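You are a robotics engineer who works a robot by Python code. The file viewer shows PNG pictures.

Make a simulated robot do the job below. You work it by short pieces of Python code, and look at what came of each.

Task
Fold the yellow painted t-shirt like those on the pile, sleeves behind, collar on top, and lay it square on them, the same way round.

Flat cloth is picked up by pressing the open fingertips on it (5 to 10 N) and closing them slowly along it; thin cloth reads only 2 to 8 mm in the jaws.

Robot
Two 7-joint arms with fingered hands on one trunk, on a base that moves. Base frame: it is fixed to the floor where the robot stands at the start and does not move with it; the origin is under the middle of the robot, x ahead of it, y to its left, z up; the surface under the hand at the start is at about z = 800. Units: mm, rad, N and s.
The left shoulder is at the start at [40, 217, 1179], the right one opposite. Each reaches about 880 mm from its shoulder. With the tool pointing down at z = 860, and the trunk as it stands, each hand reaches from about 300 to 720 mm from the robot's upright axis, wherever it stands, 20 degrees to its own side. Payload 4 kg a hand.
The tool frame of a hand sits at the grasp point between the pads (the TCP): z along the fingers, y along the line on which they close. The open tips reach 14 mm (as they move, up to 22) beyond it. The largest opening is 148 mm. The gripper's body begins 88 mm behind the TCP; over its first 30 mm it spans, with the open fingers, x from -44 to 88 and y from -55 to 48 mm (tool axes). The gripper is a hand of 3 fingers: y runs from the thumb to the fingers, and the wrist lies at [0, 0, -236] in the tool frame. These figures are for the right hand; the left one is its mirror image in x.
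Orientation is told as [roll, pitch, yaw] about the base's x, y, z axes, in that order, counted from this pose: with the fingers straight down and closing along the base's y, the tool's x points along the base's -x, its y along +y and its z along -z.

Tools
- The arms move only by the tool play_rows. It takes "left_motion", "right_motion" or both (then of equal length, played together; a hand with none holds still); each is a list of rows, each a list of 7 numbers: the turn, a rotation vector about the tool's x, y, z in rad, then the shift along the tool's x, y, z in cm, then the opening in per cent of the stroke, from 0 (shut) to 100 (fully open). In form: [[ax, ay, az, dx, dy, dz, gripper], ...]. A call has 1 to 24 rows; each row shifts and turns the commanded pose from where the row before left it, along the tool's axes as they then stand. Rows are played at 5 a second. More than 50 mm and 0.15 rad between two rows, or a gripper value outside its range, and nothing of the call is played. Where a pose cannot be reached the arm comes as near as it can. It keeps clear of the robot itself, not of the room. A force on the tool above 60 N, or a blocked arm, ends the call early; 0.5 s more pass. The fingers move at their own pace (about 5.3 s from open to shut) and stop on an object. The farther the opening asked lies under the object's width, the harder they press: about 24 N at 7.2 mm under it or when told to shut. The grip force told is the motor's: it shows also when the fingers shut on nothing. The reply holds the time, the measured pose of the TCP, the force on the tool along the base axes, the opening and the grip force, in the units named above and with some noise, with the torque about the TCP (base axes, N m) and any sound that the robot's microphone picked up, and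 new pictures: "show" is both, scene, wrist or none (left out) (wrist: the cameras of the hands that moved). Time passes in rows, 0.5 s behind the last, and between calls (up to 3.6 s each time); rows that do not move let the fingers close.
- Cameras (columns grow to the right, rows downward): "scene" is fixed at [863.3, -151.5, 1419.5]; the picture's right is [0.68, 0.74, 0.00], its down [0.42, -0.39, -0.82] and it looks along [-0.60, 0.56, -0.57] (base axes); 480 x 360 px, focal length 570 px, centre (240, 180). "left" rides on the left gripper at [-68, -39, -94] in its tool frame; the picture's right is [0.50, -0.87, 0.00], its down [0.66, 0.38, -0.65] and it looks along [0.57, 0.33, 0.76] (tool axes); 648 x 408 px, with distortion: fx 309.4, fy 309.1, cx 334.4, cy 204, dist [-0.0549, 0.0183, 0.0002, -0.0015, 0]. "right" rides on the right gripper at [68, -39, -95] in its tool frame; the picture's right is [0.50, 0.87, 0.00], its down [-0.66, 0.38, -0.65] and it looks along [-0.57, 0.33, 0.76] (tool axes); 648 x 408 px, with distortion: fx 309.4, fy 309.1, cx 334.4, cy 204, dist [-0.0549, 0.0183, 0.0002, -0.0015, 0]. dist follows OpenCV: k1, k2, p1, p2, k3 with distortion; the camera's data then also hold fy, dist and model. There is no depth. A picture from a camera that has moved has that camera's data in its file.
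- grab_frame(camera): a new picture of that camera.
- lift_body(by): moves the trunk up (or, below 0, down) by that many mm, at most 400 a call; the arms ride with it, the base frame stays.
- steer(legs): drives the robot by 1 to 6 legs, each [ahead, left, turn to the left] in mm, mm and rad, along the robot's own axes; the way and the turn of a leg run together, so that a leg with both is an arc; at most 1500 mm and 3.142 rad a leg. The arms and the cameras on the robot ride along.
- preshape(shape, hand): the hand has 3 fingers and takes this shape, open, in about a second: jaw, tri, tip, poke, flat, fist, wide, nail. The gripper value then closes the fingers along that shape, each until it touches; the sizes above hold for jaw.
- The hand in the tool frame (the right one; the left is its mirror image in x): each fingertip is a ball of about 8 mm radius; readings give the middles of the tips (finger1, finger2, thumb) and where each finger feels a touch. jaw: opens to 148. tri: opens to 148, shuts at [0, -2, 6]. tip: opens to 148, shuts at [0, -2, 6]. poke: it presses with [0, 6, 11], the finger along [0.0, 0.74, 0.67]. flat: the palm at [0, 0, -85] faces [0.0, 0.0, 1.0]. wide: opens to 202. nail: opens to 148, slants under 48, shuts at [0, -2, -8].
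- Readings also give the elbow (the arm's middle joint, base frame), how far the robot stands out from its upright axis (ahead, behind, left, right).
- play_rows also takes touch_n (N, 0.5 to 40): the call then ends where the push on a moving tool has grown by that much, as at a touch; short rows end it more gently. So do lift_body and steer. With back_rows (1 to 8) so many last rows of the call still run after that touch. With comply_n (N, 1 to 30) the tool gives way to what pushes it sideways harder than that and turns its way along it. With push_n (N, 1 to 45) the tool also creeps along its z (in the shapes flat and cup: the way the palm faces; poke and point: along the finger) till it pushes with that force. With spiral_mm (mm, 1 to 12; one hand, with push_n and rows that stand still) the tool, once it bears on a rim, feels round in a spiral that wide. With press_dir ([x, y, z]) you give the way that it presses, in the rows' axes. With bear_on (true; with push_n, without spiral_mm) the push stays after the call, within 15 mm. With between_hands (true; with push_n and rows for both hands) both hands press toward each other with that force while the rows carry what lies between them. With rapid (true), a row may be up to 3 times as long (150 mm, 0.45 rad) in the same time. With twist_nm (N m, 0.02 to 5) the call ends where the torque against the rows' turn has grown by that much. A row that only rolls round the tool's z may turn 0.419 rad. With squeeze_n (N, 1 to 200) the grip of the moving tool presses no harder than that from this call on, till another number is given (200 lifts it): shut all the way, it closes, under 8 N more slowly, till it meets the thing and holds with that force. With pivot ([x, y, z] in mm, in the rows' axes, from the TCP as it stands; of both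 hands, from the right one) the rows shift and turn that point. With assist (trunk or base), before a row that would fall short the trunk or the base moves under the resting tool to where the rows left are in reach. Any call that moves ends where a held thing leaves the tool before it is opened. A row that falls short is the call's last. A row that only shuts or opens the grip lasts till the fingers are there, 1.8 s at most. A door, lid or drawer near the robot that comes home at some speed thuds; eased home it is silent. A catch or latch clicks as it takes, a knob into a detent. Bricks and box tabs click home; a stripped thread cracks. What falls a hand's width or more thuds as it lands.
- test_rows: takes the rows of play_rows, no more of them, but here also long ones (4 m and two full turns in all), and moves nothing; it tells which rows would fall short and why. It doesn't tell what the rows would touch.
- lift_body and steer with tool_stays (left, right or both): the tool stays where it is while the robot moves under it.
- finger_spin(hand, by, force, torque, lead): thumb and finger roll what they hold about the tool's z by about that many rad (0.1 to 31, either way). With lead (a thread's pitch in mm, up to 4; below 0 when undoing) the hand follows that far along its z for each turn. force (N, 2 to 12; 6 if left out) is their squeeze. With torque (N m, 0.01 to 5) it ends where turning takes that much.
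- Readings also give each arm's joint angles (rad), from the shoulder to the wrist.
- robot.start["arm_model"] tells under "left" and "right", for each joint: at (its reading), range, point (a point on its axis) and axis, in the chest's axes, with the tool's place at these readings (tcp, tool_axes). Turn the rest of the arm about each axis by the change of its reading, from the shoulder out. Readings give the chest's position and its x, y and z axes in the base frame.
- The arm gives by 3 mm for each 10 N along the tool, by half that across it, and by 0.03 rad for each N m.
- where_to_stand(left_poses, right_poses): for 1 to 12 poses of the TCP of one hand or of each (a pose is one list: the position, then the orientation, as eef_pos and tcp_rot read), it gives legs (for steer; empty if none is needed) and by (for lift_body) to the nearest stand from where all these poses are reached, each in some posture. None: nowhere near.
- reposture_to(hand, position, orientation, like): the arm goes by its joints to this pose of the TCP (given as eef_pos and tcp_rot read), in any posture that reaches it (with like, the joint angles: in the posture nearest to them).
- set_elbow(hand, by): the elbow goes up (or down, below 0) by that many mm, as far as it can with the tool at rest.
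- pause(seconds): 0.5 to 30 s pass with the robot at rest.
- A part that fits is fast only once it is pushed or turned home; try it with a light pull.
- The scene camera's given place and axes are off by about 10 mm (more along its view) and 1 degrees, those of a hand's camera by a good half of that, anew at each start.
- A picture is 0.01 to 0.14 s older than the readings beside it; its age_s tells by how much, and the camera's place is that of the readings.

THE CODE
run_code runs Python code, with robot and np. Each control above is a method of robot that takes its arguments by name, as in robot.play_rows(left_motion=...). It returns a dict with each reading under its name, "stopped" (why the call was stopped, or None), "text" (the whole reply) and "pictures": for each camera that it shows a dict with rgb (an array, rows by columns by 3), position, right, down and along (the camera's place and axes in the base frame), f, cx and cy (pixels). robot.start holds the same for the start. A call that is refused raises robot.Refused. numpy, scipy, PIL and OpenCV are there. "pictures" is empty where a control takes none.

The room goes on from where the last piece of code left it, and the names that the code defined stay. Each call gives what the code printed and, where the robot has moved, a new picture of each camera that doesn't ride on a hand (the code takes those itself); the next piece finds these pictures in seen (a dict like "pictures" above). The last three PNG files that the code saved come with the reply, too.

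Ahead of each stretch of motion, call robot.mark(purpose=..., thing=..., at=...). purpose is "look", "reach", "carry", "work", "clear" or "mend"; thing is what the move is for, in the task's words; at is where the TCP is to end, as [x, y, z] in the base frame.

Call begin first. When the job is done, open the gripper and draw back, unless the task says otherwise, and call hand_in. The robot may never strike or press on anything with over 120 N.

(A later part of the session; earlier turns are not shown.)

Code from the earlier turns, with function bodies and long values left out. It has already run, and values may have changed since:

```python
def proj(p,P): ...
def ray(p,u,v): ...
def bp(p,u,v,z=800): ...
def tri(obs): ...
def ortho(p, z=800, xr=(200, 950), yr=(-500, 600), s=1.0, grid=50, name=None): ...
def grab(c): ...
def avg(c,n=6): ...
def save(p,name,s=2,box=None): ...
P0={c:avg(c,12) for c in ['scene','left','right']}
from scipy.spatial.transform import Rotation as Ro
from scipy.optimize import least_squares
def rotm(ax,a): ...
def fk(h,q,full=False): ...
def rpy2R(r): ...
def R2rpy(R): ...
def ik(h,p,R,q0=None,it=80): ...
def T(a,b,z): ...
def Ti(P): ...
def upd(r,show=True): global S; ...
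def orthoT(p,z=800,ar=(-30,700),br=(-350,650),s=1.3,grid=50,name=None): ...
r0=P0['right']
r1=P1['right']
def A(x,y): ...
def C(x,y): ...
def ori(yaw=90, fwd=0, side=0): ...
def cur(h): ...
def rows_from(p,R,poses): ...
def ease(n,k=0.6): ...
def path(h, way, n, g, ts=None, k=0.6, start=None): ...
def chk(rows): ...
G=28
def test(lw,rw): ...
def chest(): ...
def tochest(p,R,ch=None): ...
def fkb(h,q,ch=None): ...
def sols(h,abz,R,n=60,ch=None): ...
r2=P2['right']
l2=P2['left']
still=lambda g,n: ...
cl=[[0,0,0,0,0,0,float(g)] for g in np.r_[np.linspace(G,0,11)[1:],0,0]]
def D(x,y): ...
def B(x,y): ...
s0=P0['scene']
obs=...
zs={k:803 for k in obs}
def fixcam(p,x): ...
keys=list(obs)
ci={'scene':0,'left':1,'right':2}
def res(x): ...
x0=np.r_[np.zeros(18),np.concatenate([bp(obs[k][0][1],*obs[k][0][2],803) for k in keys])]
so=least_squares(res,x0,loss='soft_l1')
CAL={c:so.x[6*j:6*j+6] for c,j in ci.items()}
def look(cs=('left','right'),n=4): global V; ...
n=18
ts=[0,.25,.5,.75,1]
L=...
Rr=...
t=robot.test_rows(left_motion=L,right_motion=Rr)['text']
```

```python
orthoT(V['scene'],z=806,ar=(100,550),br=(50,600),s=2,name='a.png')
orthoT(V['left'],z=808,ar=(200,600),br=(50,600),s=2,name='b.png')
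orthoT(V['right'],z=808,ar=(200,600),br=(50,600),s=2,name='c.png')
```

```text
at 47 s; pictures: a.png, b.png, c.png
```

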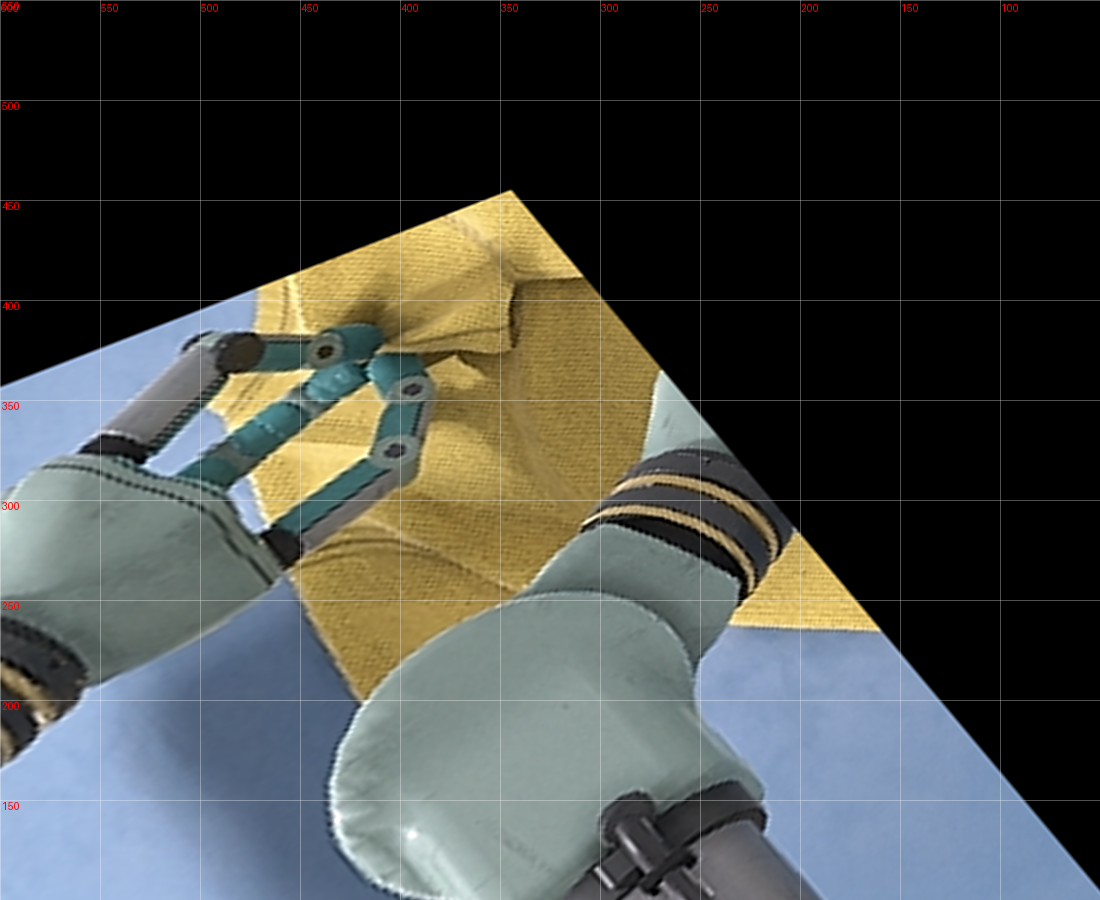

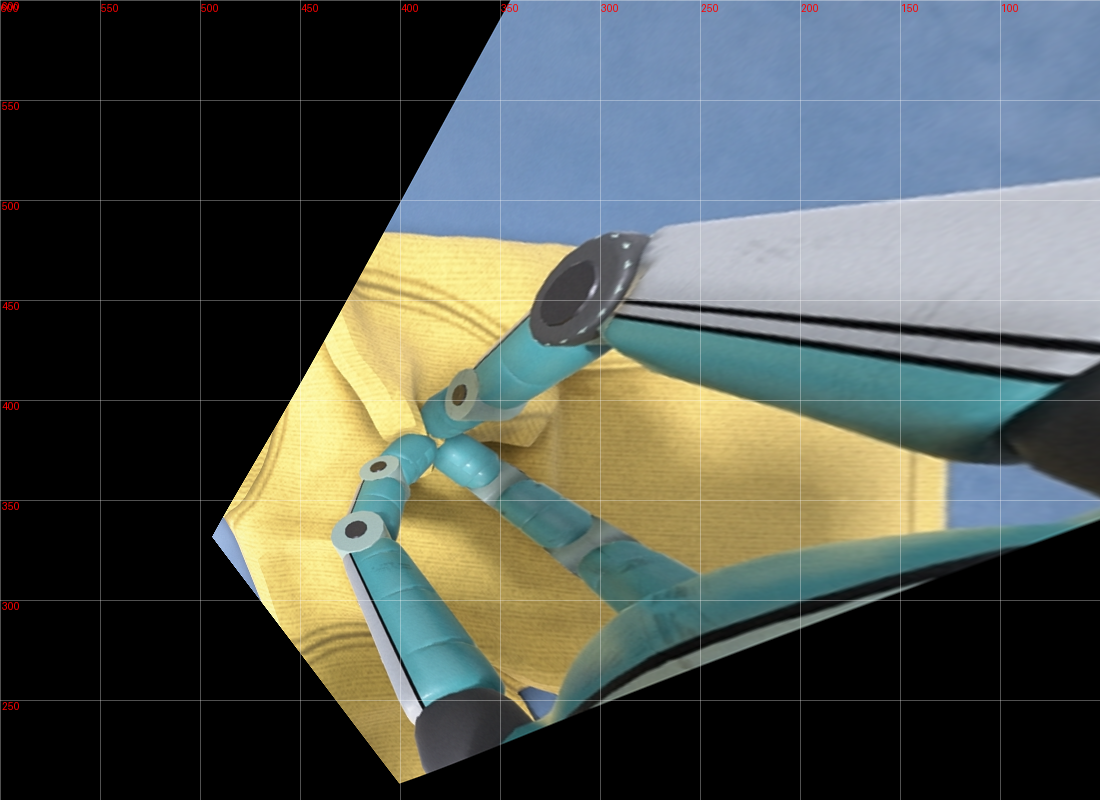

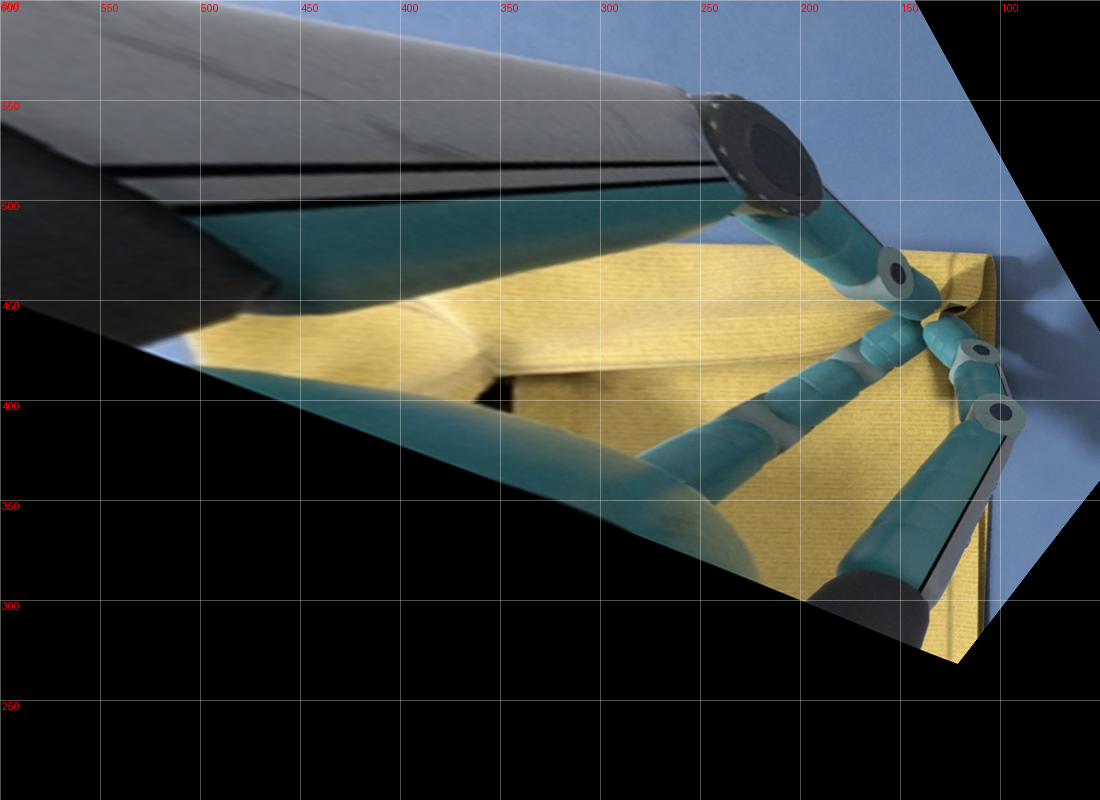

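```python
robot.mark(purpose='clear',thing='yellow t-shirt, far side',at=T(355,393,860).round().tolist())
n=10
gs=[0,6,12,18,22,24,26,G,G,G]
def seq(h,ps,gs): return rows_from(*cur(h),[(T(*p),R,g) for (p,R),g in zip(ps,gs)])
Lp=[(373,393,827),(372,393,826),(372,393,826),(371,393,826),(370,393,827),(368,393,829),(365,393,834),(361,393,842),(355,393,853),(347,393,866)]
Rp=[(430,126,825),(429,126,824),(429,126,824),(428,126,824),(427,126,825),(425,126,827),(422,126,832),(418,126,840),(412,126,851),(404,126,864)]
L=seq('left',[(p,ori(90,30)) for p in Lp],gs);Rr=seq('right',[(p,ori(90,30)) for p in Rp],gs)
r=upd(robot.play_rows(left_motion=L,right_motion=Rr))
look(('left','right'))
Vrel=V
robot.mark(purpose='reach',thing='yellow t-shirt, near sleeve and hem corner',at=T(195,388,900).round().tolist())
n=10
L=path('left',[((270,390,905),ori(90,14)),((200,388,905),ori(90,0))],n,G)
Rr=path('right',[((320,130,900),ori(90,14)),((245,134,900),ori(90,0))],n,G)
r=upd(robot.play_rows(left_motion=L,right_motion=Rr))
look(())
save(V['scene'],'scene.png',2.6)
```

```text
t 49.2 stopped None base [40.8, 240.3, 0.121] chest z 1125.7
  left abz [347.  393.5 865.6] rpy [-30.   -0.2  97.1] F [-0.4, 0.5, 0.5] w 39.8 gf 0.1 elbow [357.0, 662.0, 1109.0]
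  right abz [404.1 125.9 863.7] rpy [-30.    0.2  97. ] F [-1.4, -0.6, 0.4] w 41.2 gf 0.1 elbow [449.0, -82.0, 1130.0]
t 51.9 stopped None base [40.8, 240.3, 0.121] chest z 1125.7
  left abz [199.9 387.6 905.8] rpy [ 0.1  0.1 97.1] F [0.4, 0.2, -0.4] w 39.8 gf 0.0 elbow [353.0, 668.0, 1145.0]
  right abz [244.8 134.3 899.5] rpy [-0.2 -0.1 96.8] F [0.3, 0.1, 0.8] w 41.3 gf 0.0 elbow [440.0, -99.0, 1174.0]
at 52 s; pictures: scene, left.png, right.png, scene.png
```

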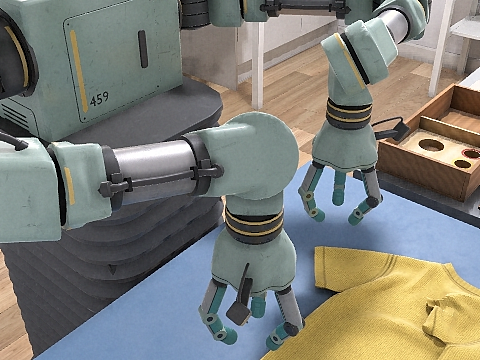

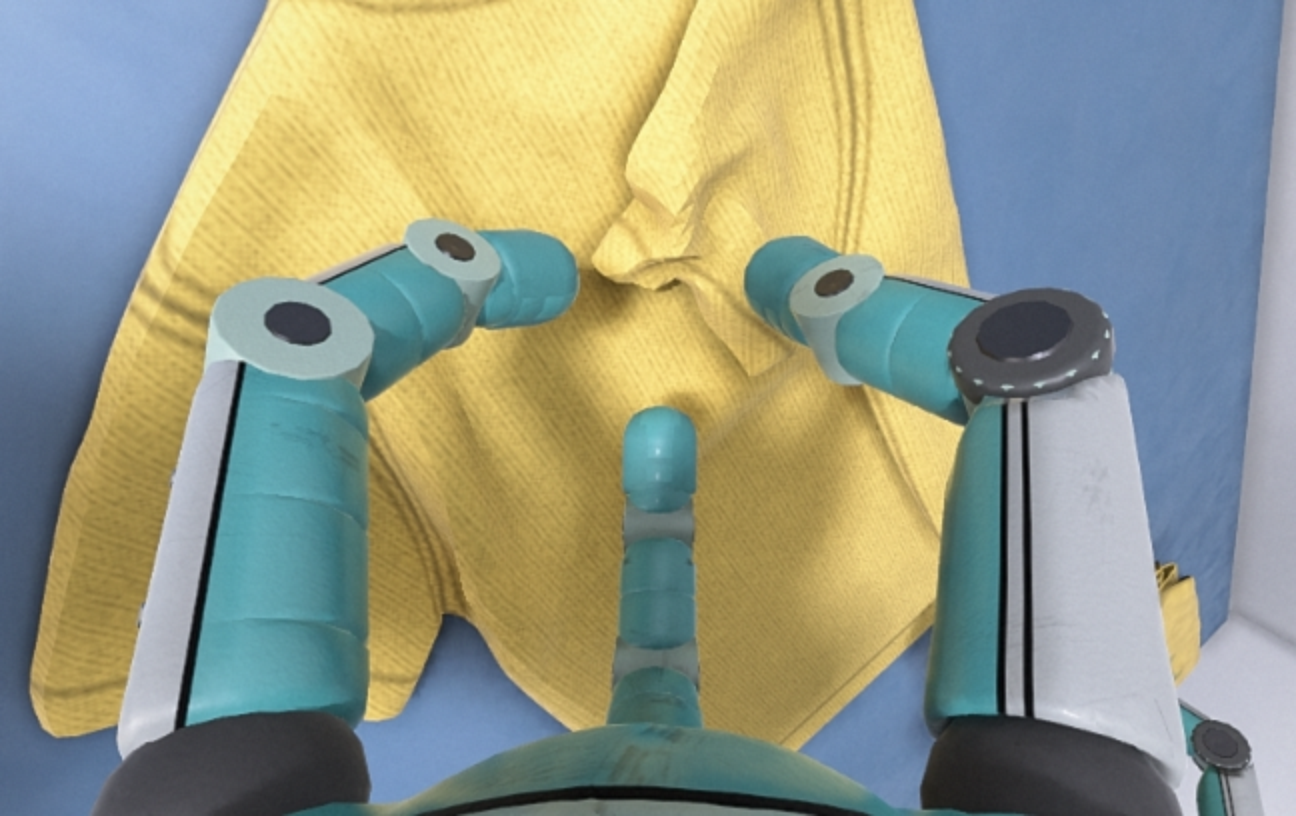

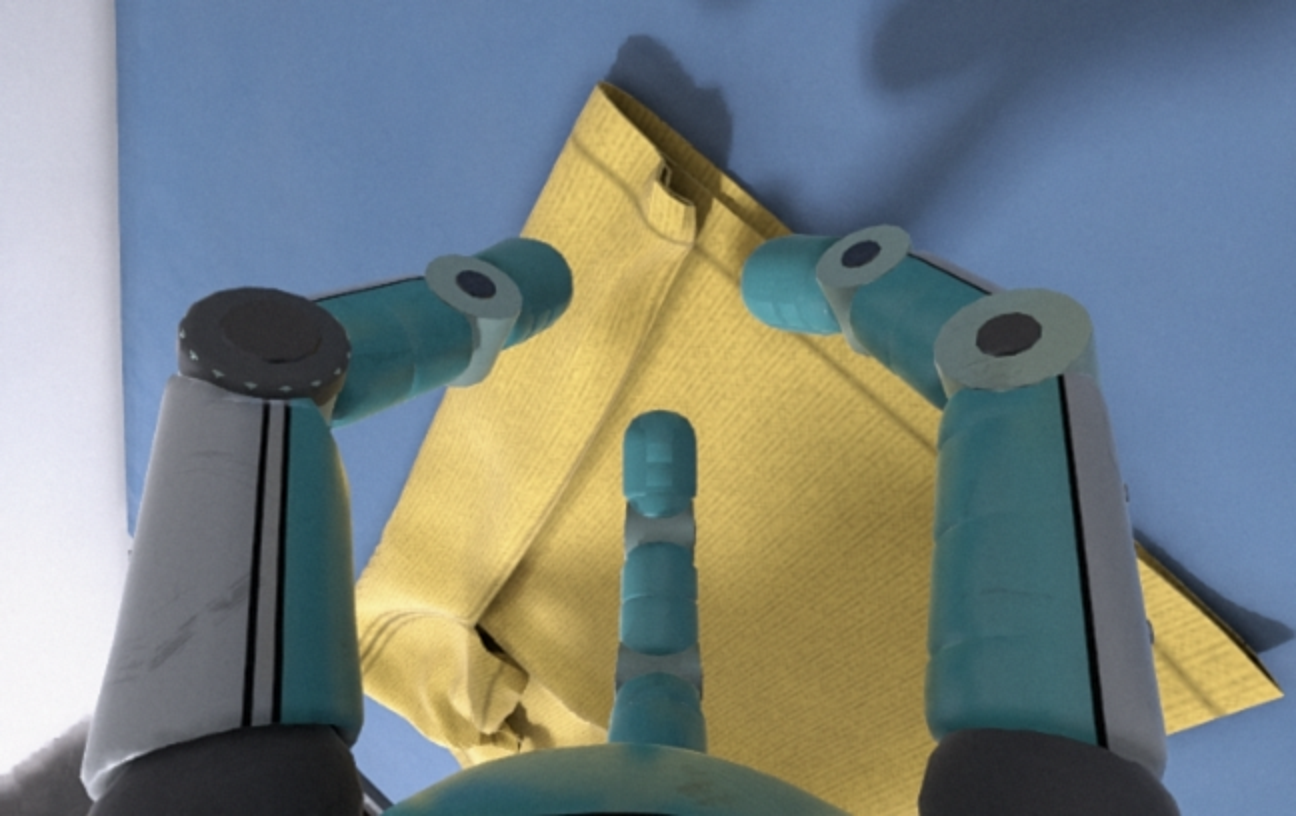

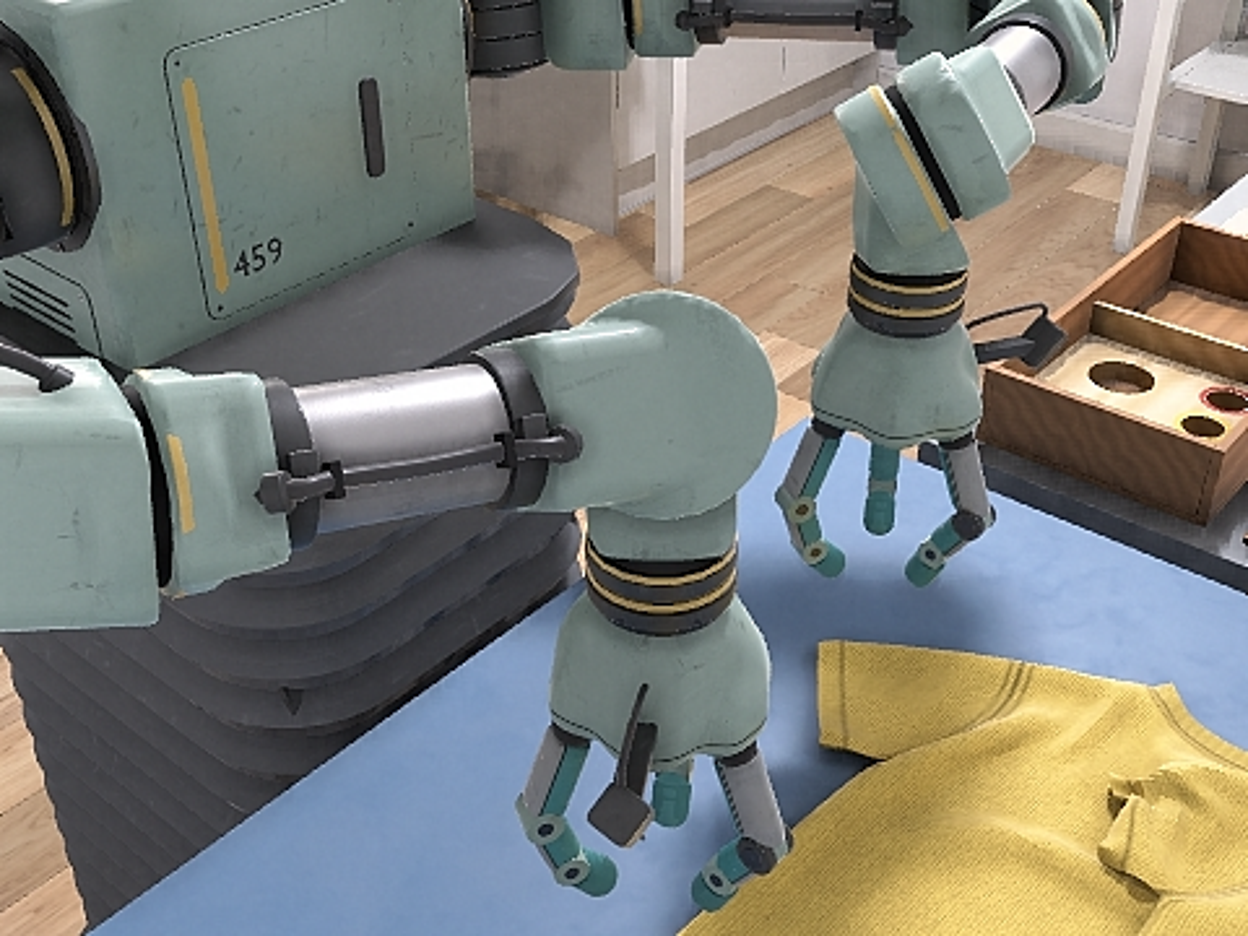

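```python
orthoT(V['scene'],z=804,ar=(100,500),br=(50,600),s=2,name='a.png')
orthoT(V['left'],z=804,ar=(100,500),br=(50,600),s=2,name='b.png')
orthoT(V['right'],z=804,ar=(100,500),br=(50,600),s=2,name='c.png')
```

```text
at 52 s; pictures: a.png, b.png, c.png
```

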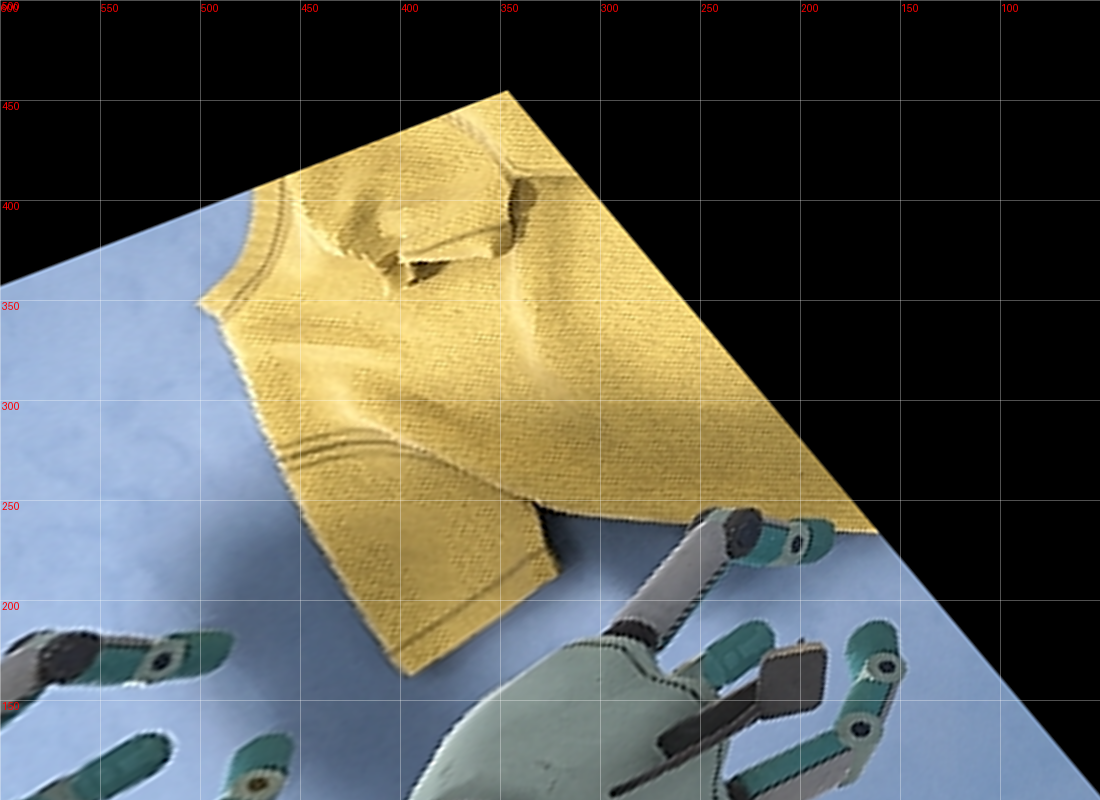

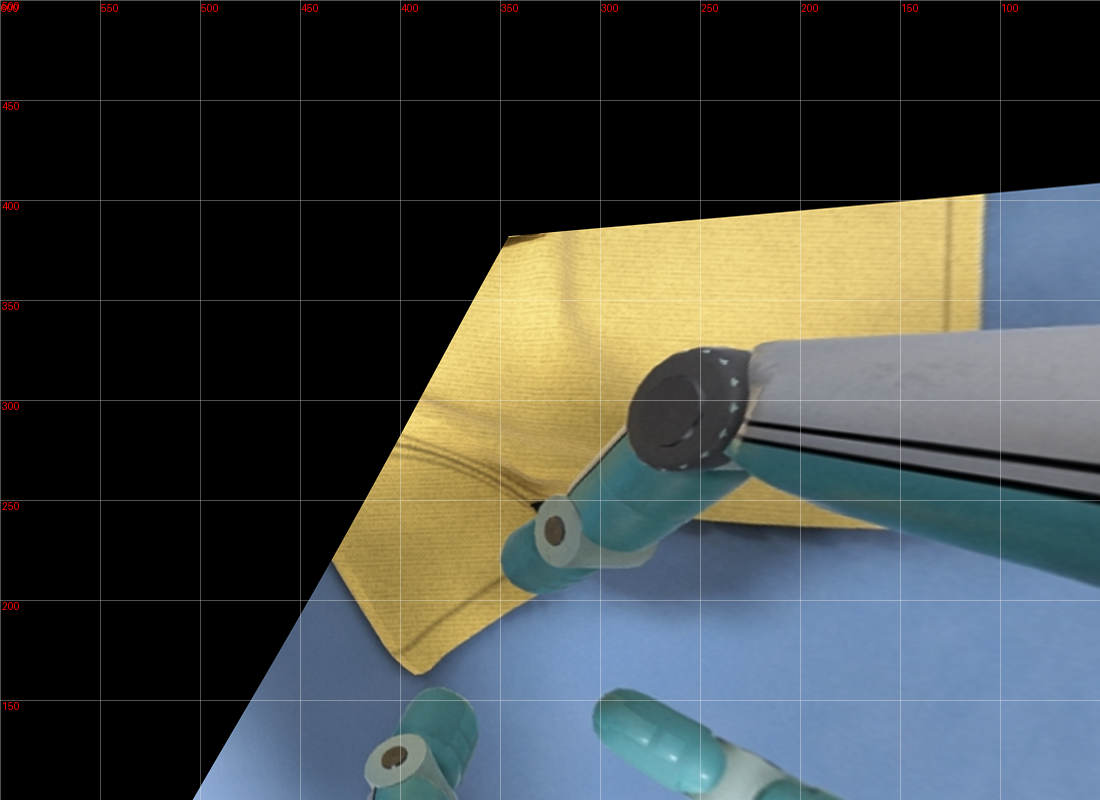

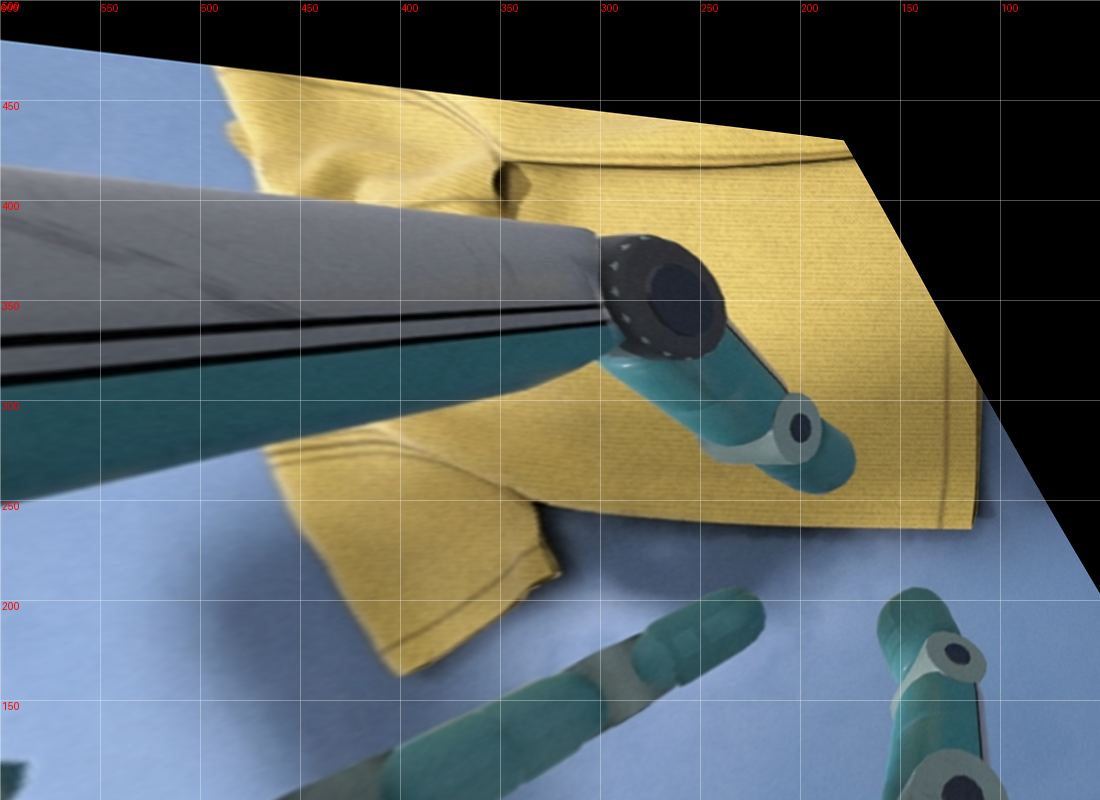

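```python
n=7
L=path('left',[((191,383,820),ori(90))],n,G)
Rr=path('right',[((246,137,820),ori(90))],n,G)
r=upd(robot.play_rows(left_motion=L,right_motion=Rr))
robot.mark(purpose='work',thing='yellow t-shirt, pinch near sleeve and hem corner',at=T(191,383,813).round().tolist())
r=upd(robot.play_rows(left_motion=still(G,5),right_motion=still(G,5),push_n=7))
r=upd(robot.play_rows(left_motion=cl,right_motion=cl,push_n=7))
print(r['left_fingertips'],r['right_fingertips'])
look(('scene','left','right'))
```

```text
t 54.4 stopped None base [40.8, 240.3, 0.121] chest z 1125.7
  left abz [191.1 382.9 819.3] rpy [ 0.1  0.1 97.1] F [0.2, 0.3, -0.2] w 39.8 gf 0.1 elbow [354.0, 664.0, 1088.0]
  right abz [246.5 136.6 820.1] rpy [-0.1 -0.1 97.3] F [0.1, -0.1, 0.1] w 41.3 gf 0.0 elbow [446.0, -92.0, 1124.0]
t 56.0 stopped None base [40.8, 240.3, 0.121] chest z 1125.8
  left abz [191.  383.  815.5] rpy [-0.2  0.  97.1] F [-0.2, 0.5, 6.8] w 42.6 gf 0.1 elbow [354.0, 663.0, 1085.0]
  right abz [246.9 136.9 815.4] rpy [-0.6  0.  97.3] F [-0.5, -0.8, 7.4] w 41.4 gf 0.1 elbow [446.0, -91.0, 1120.0]
t 60.6 stopped None base [40.8, 240.3, 0.121] chest z 1125.8
  left abz [191.8 383.  812.6] rpy [-0.2  0.2 97.1] F [1.2, 0.1, 5.3] w 19.5 gf 23.6 elbow [353.0, 663.0, 1083.0]
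  right abz [247.2 136.6 812.6] rpy [-0.1 -0.1 97.2] F [0.7, -0.6, 8.3] w 18.6 gf 24.2 elbow [446.0, -91.0, 1118.0]
[[-9.2, 4.0, 2.2], [8.8, 3.9, 1.9], [0.2, -10.2, 2.2]] [[8.1, 4.3, 1.7], [-7.8, 4.6, 1.9], [0.4, -10.3, 1.7]]
at 61 s; pictures: scene, scene.png, left.png, right.png
```

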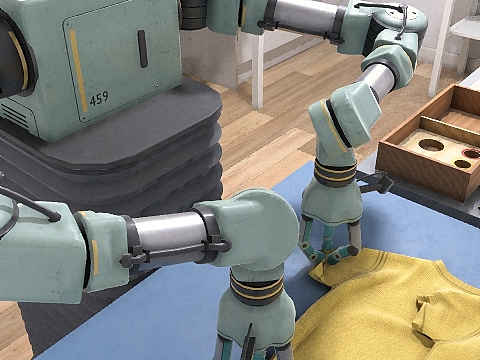

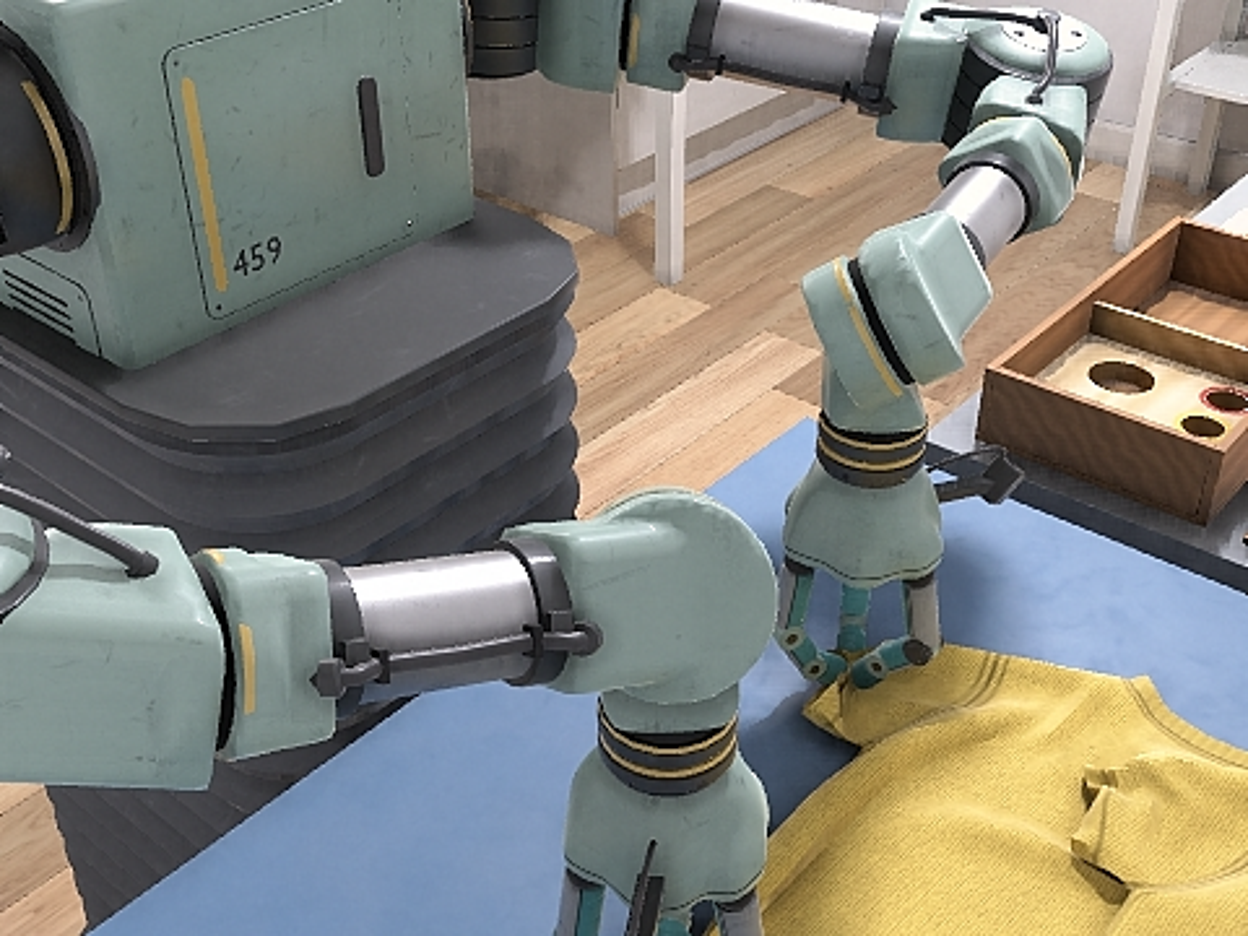

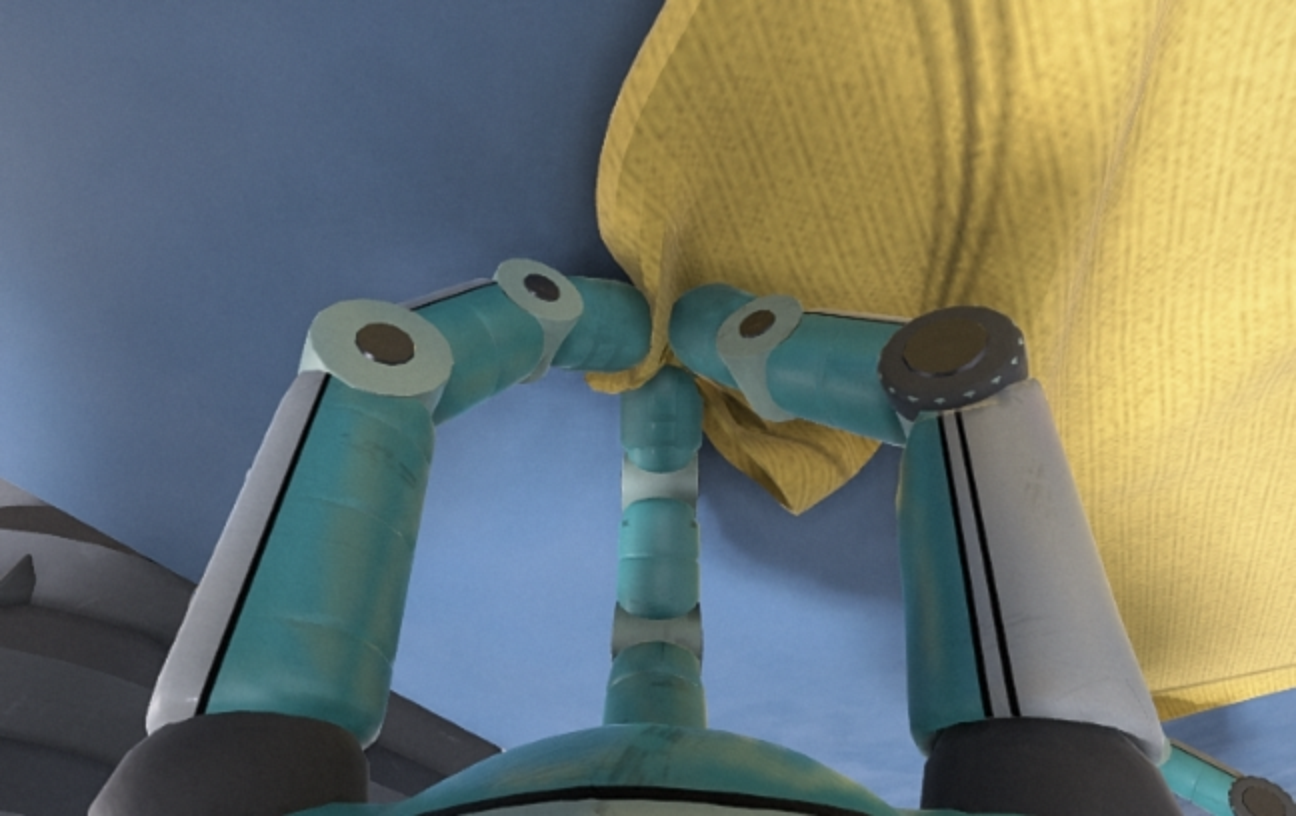

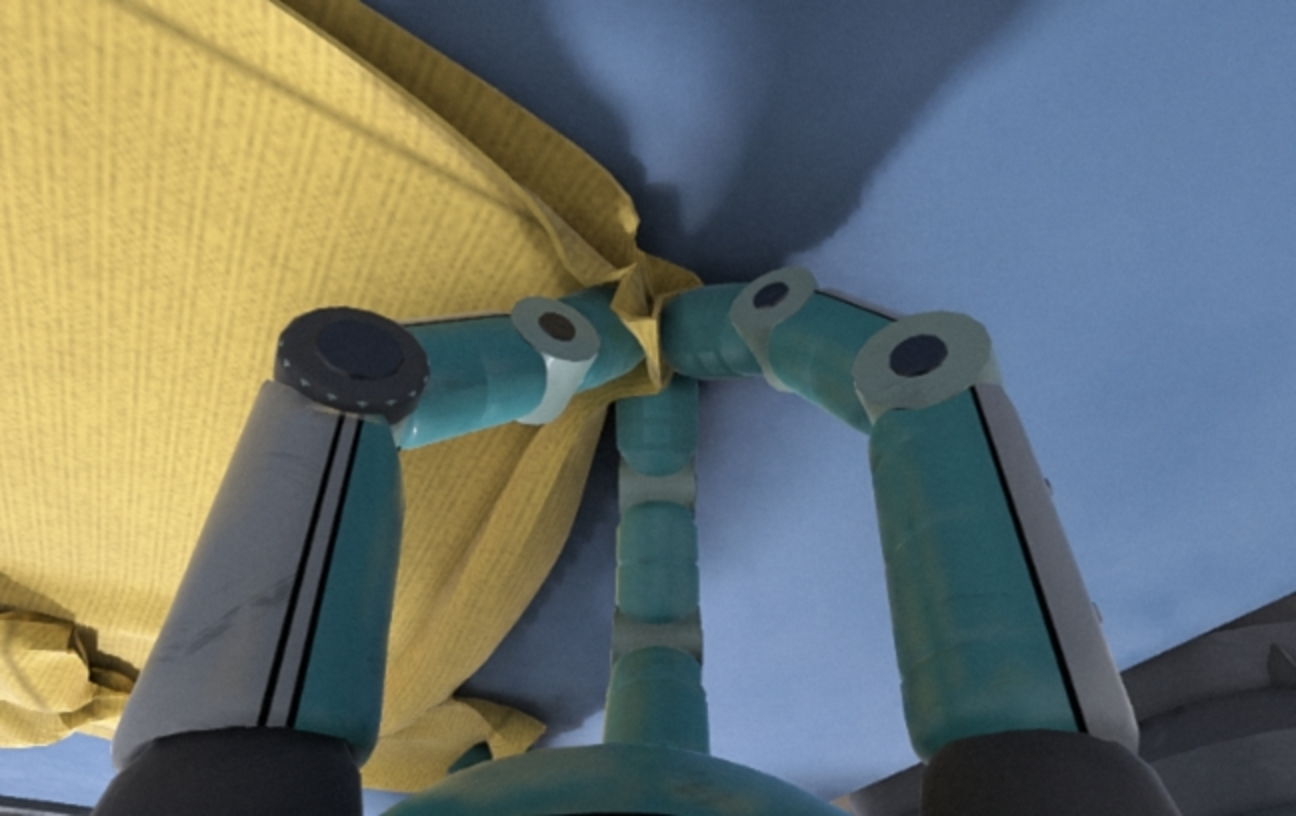

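```python
sc=V['scene']
for k,a,b in [('ctip',(1170,685),(1145,677)),('armpit far',(1150,893),(1122,893)),('cufflow far',(1100,851),(1073,845))]:
    print(k,Ti(bp(sc,*D(*a),808)).round(),Ti(bp(sc,*D(*b),808)).round())
orthoT(V['scene'],z=804,ar=(100,500),br=(50,600),s=2,name='a.png')
orthoT(V['left'],z=804,ar=(100,500),br=(50,600),s=2,name='b.png')
orthoT(V['right'],z=804,ar=(100,500),br=(50,600),s=2,name='c.png')
```

```text
ctip [349. 495. 808.] [335. 492. 808.]
armpit far [407. 337. 808.] [396. 328. 808.]
cufflow far [374. 346. 808.] [362. 341. 808.]
at 61 s; pictures: a.png, b.png, c.png
```

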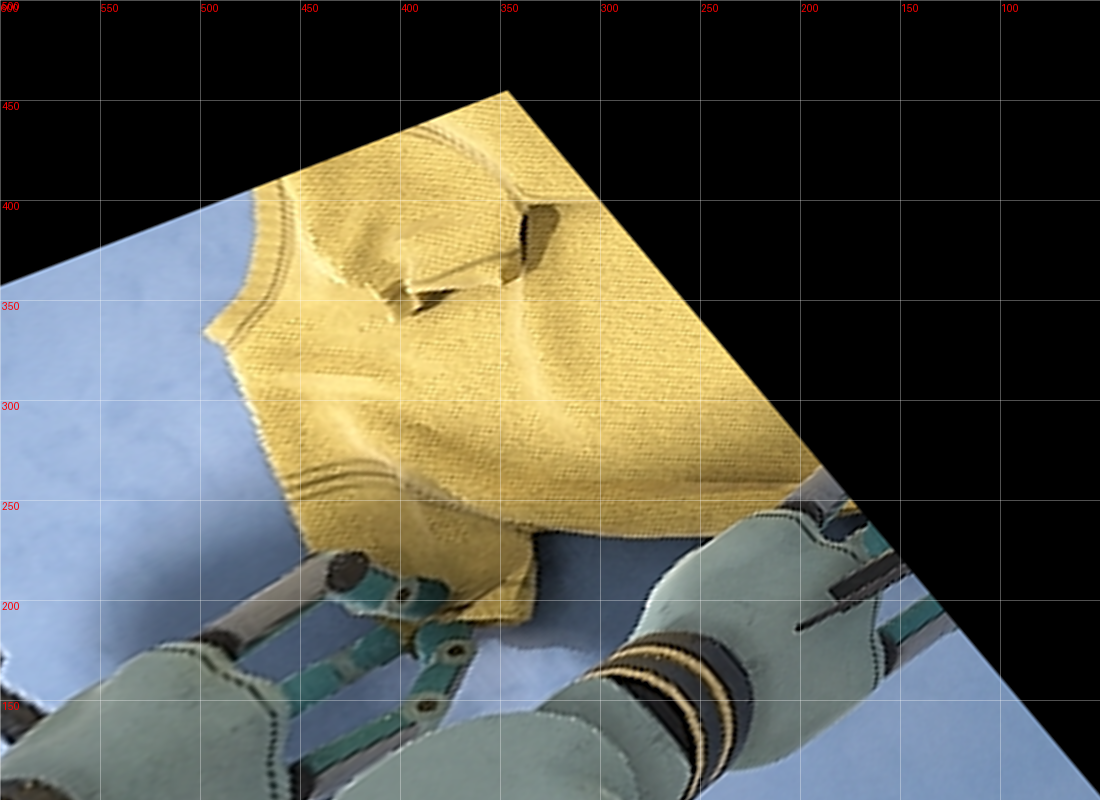

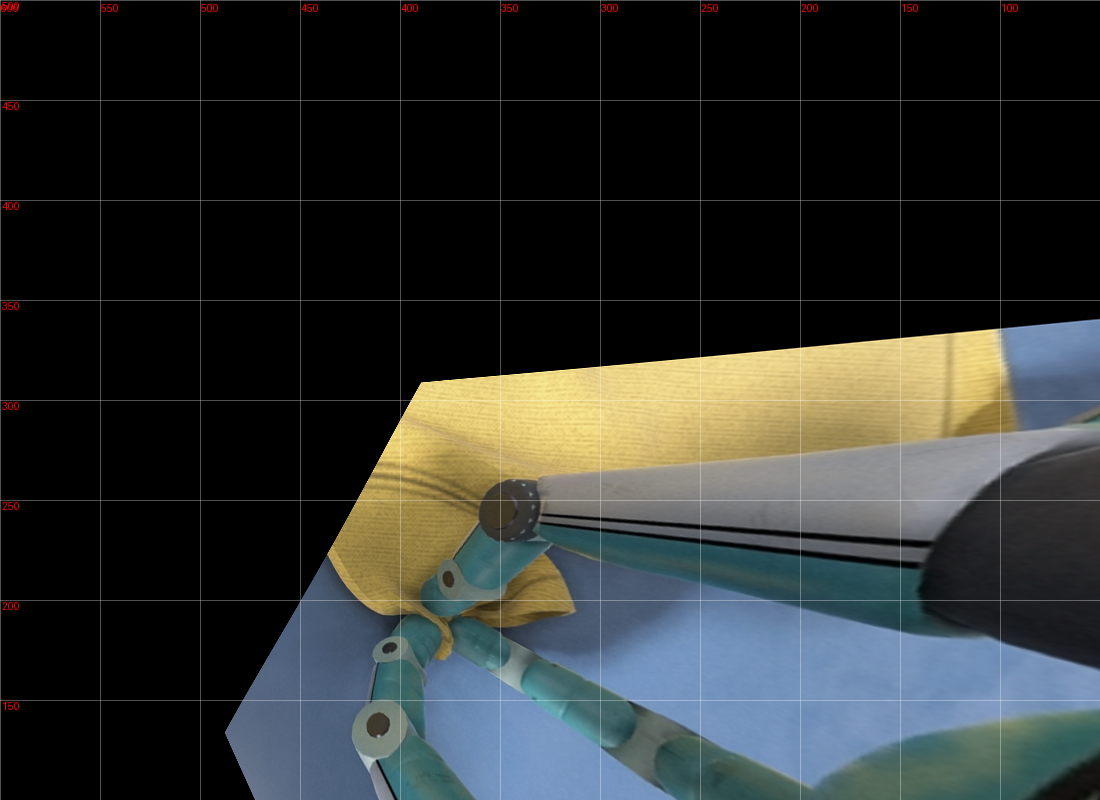

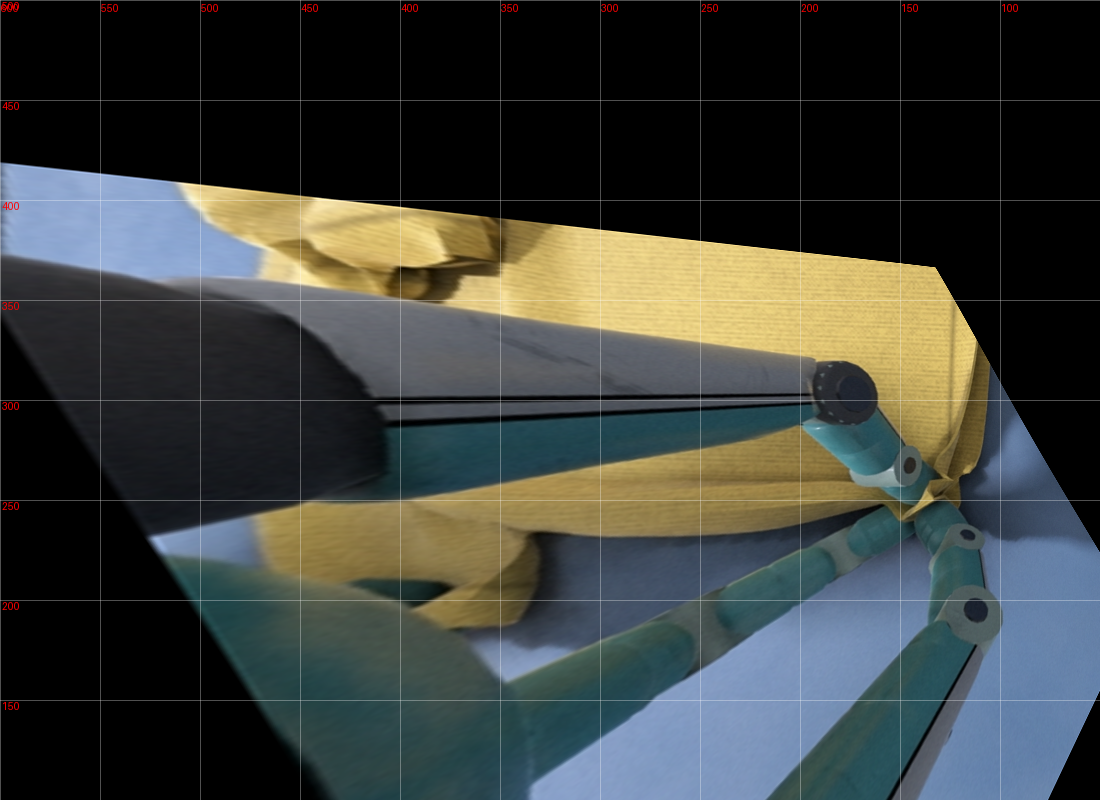

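```python
robot.mark(purpose='work',thing='yellow t-shirt, fold the near side and sleeve onto the back',at=T(396,379,840).round().tolist())
n=18
ts=[0,.25,.5,.75,1]
L=path('left',[((216,383,872),ori(90)),((288,382,905),ori(90)),((360,380,882),ori(90)),((396,379,840),ori(90))],n,0,ts=ts)
Rr=path('right',[((255,135,833),ori(90)),((277,132,843),ori(90)),((300,130,838),ori(90)),((313,129,826),ori(90))],n,0,ts=ts)
t=robot.test_rows(left_motion=L,right_motion=Rr)['text'];print(t[:300],chk(L))
if t.startswith('every'):
    r=upd(robot.play_rows(left_motion=L,right_motion=Rr))
look(('scene','left','right'))
```

```text
every row is in reach
left fingertips at the last pose, as now bent (base frame): [[653.0, 432.0, 835.0], [655.0, 415.0, 835.0], [668.0, 425.0, 835.0]]
right fingertips at the last pose, as now bent (base frame): [[603.0, 158.0, 821.0], [601.0, 173.0, 821.0], [616.0, 167.0, 821.0]] (18, np.float64(0.001), np.float64(25.3))
t 65.0 stopped None base [40.8, 240.3, 0.121] chest z 1125.7
  left abz [395.9 377.8 836.9] rpy [ 0.  -0.2 96.6] F [-0.2, -0.5, 0.0] w 19.0 gf 24.2 elbow [406.0, 548.0, 1110.0]
  right abz [312.1 128.7 822.8] rpy [ 0.1 -0.1 97.3] F [-0.3, 0.1, 0.6] w 18.5 gf 24.0 elbow [454.0, -65.0, 1125.0]
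at 65 s; pictures: scene, scene.png, left.png, right.png
```

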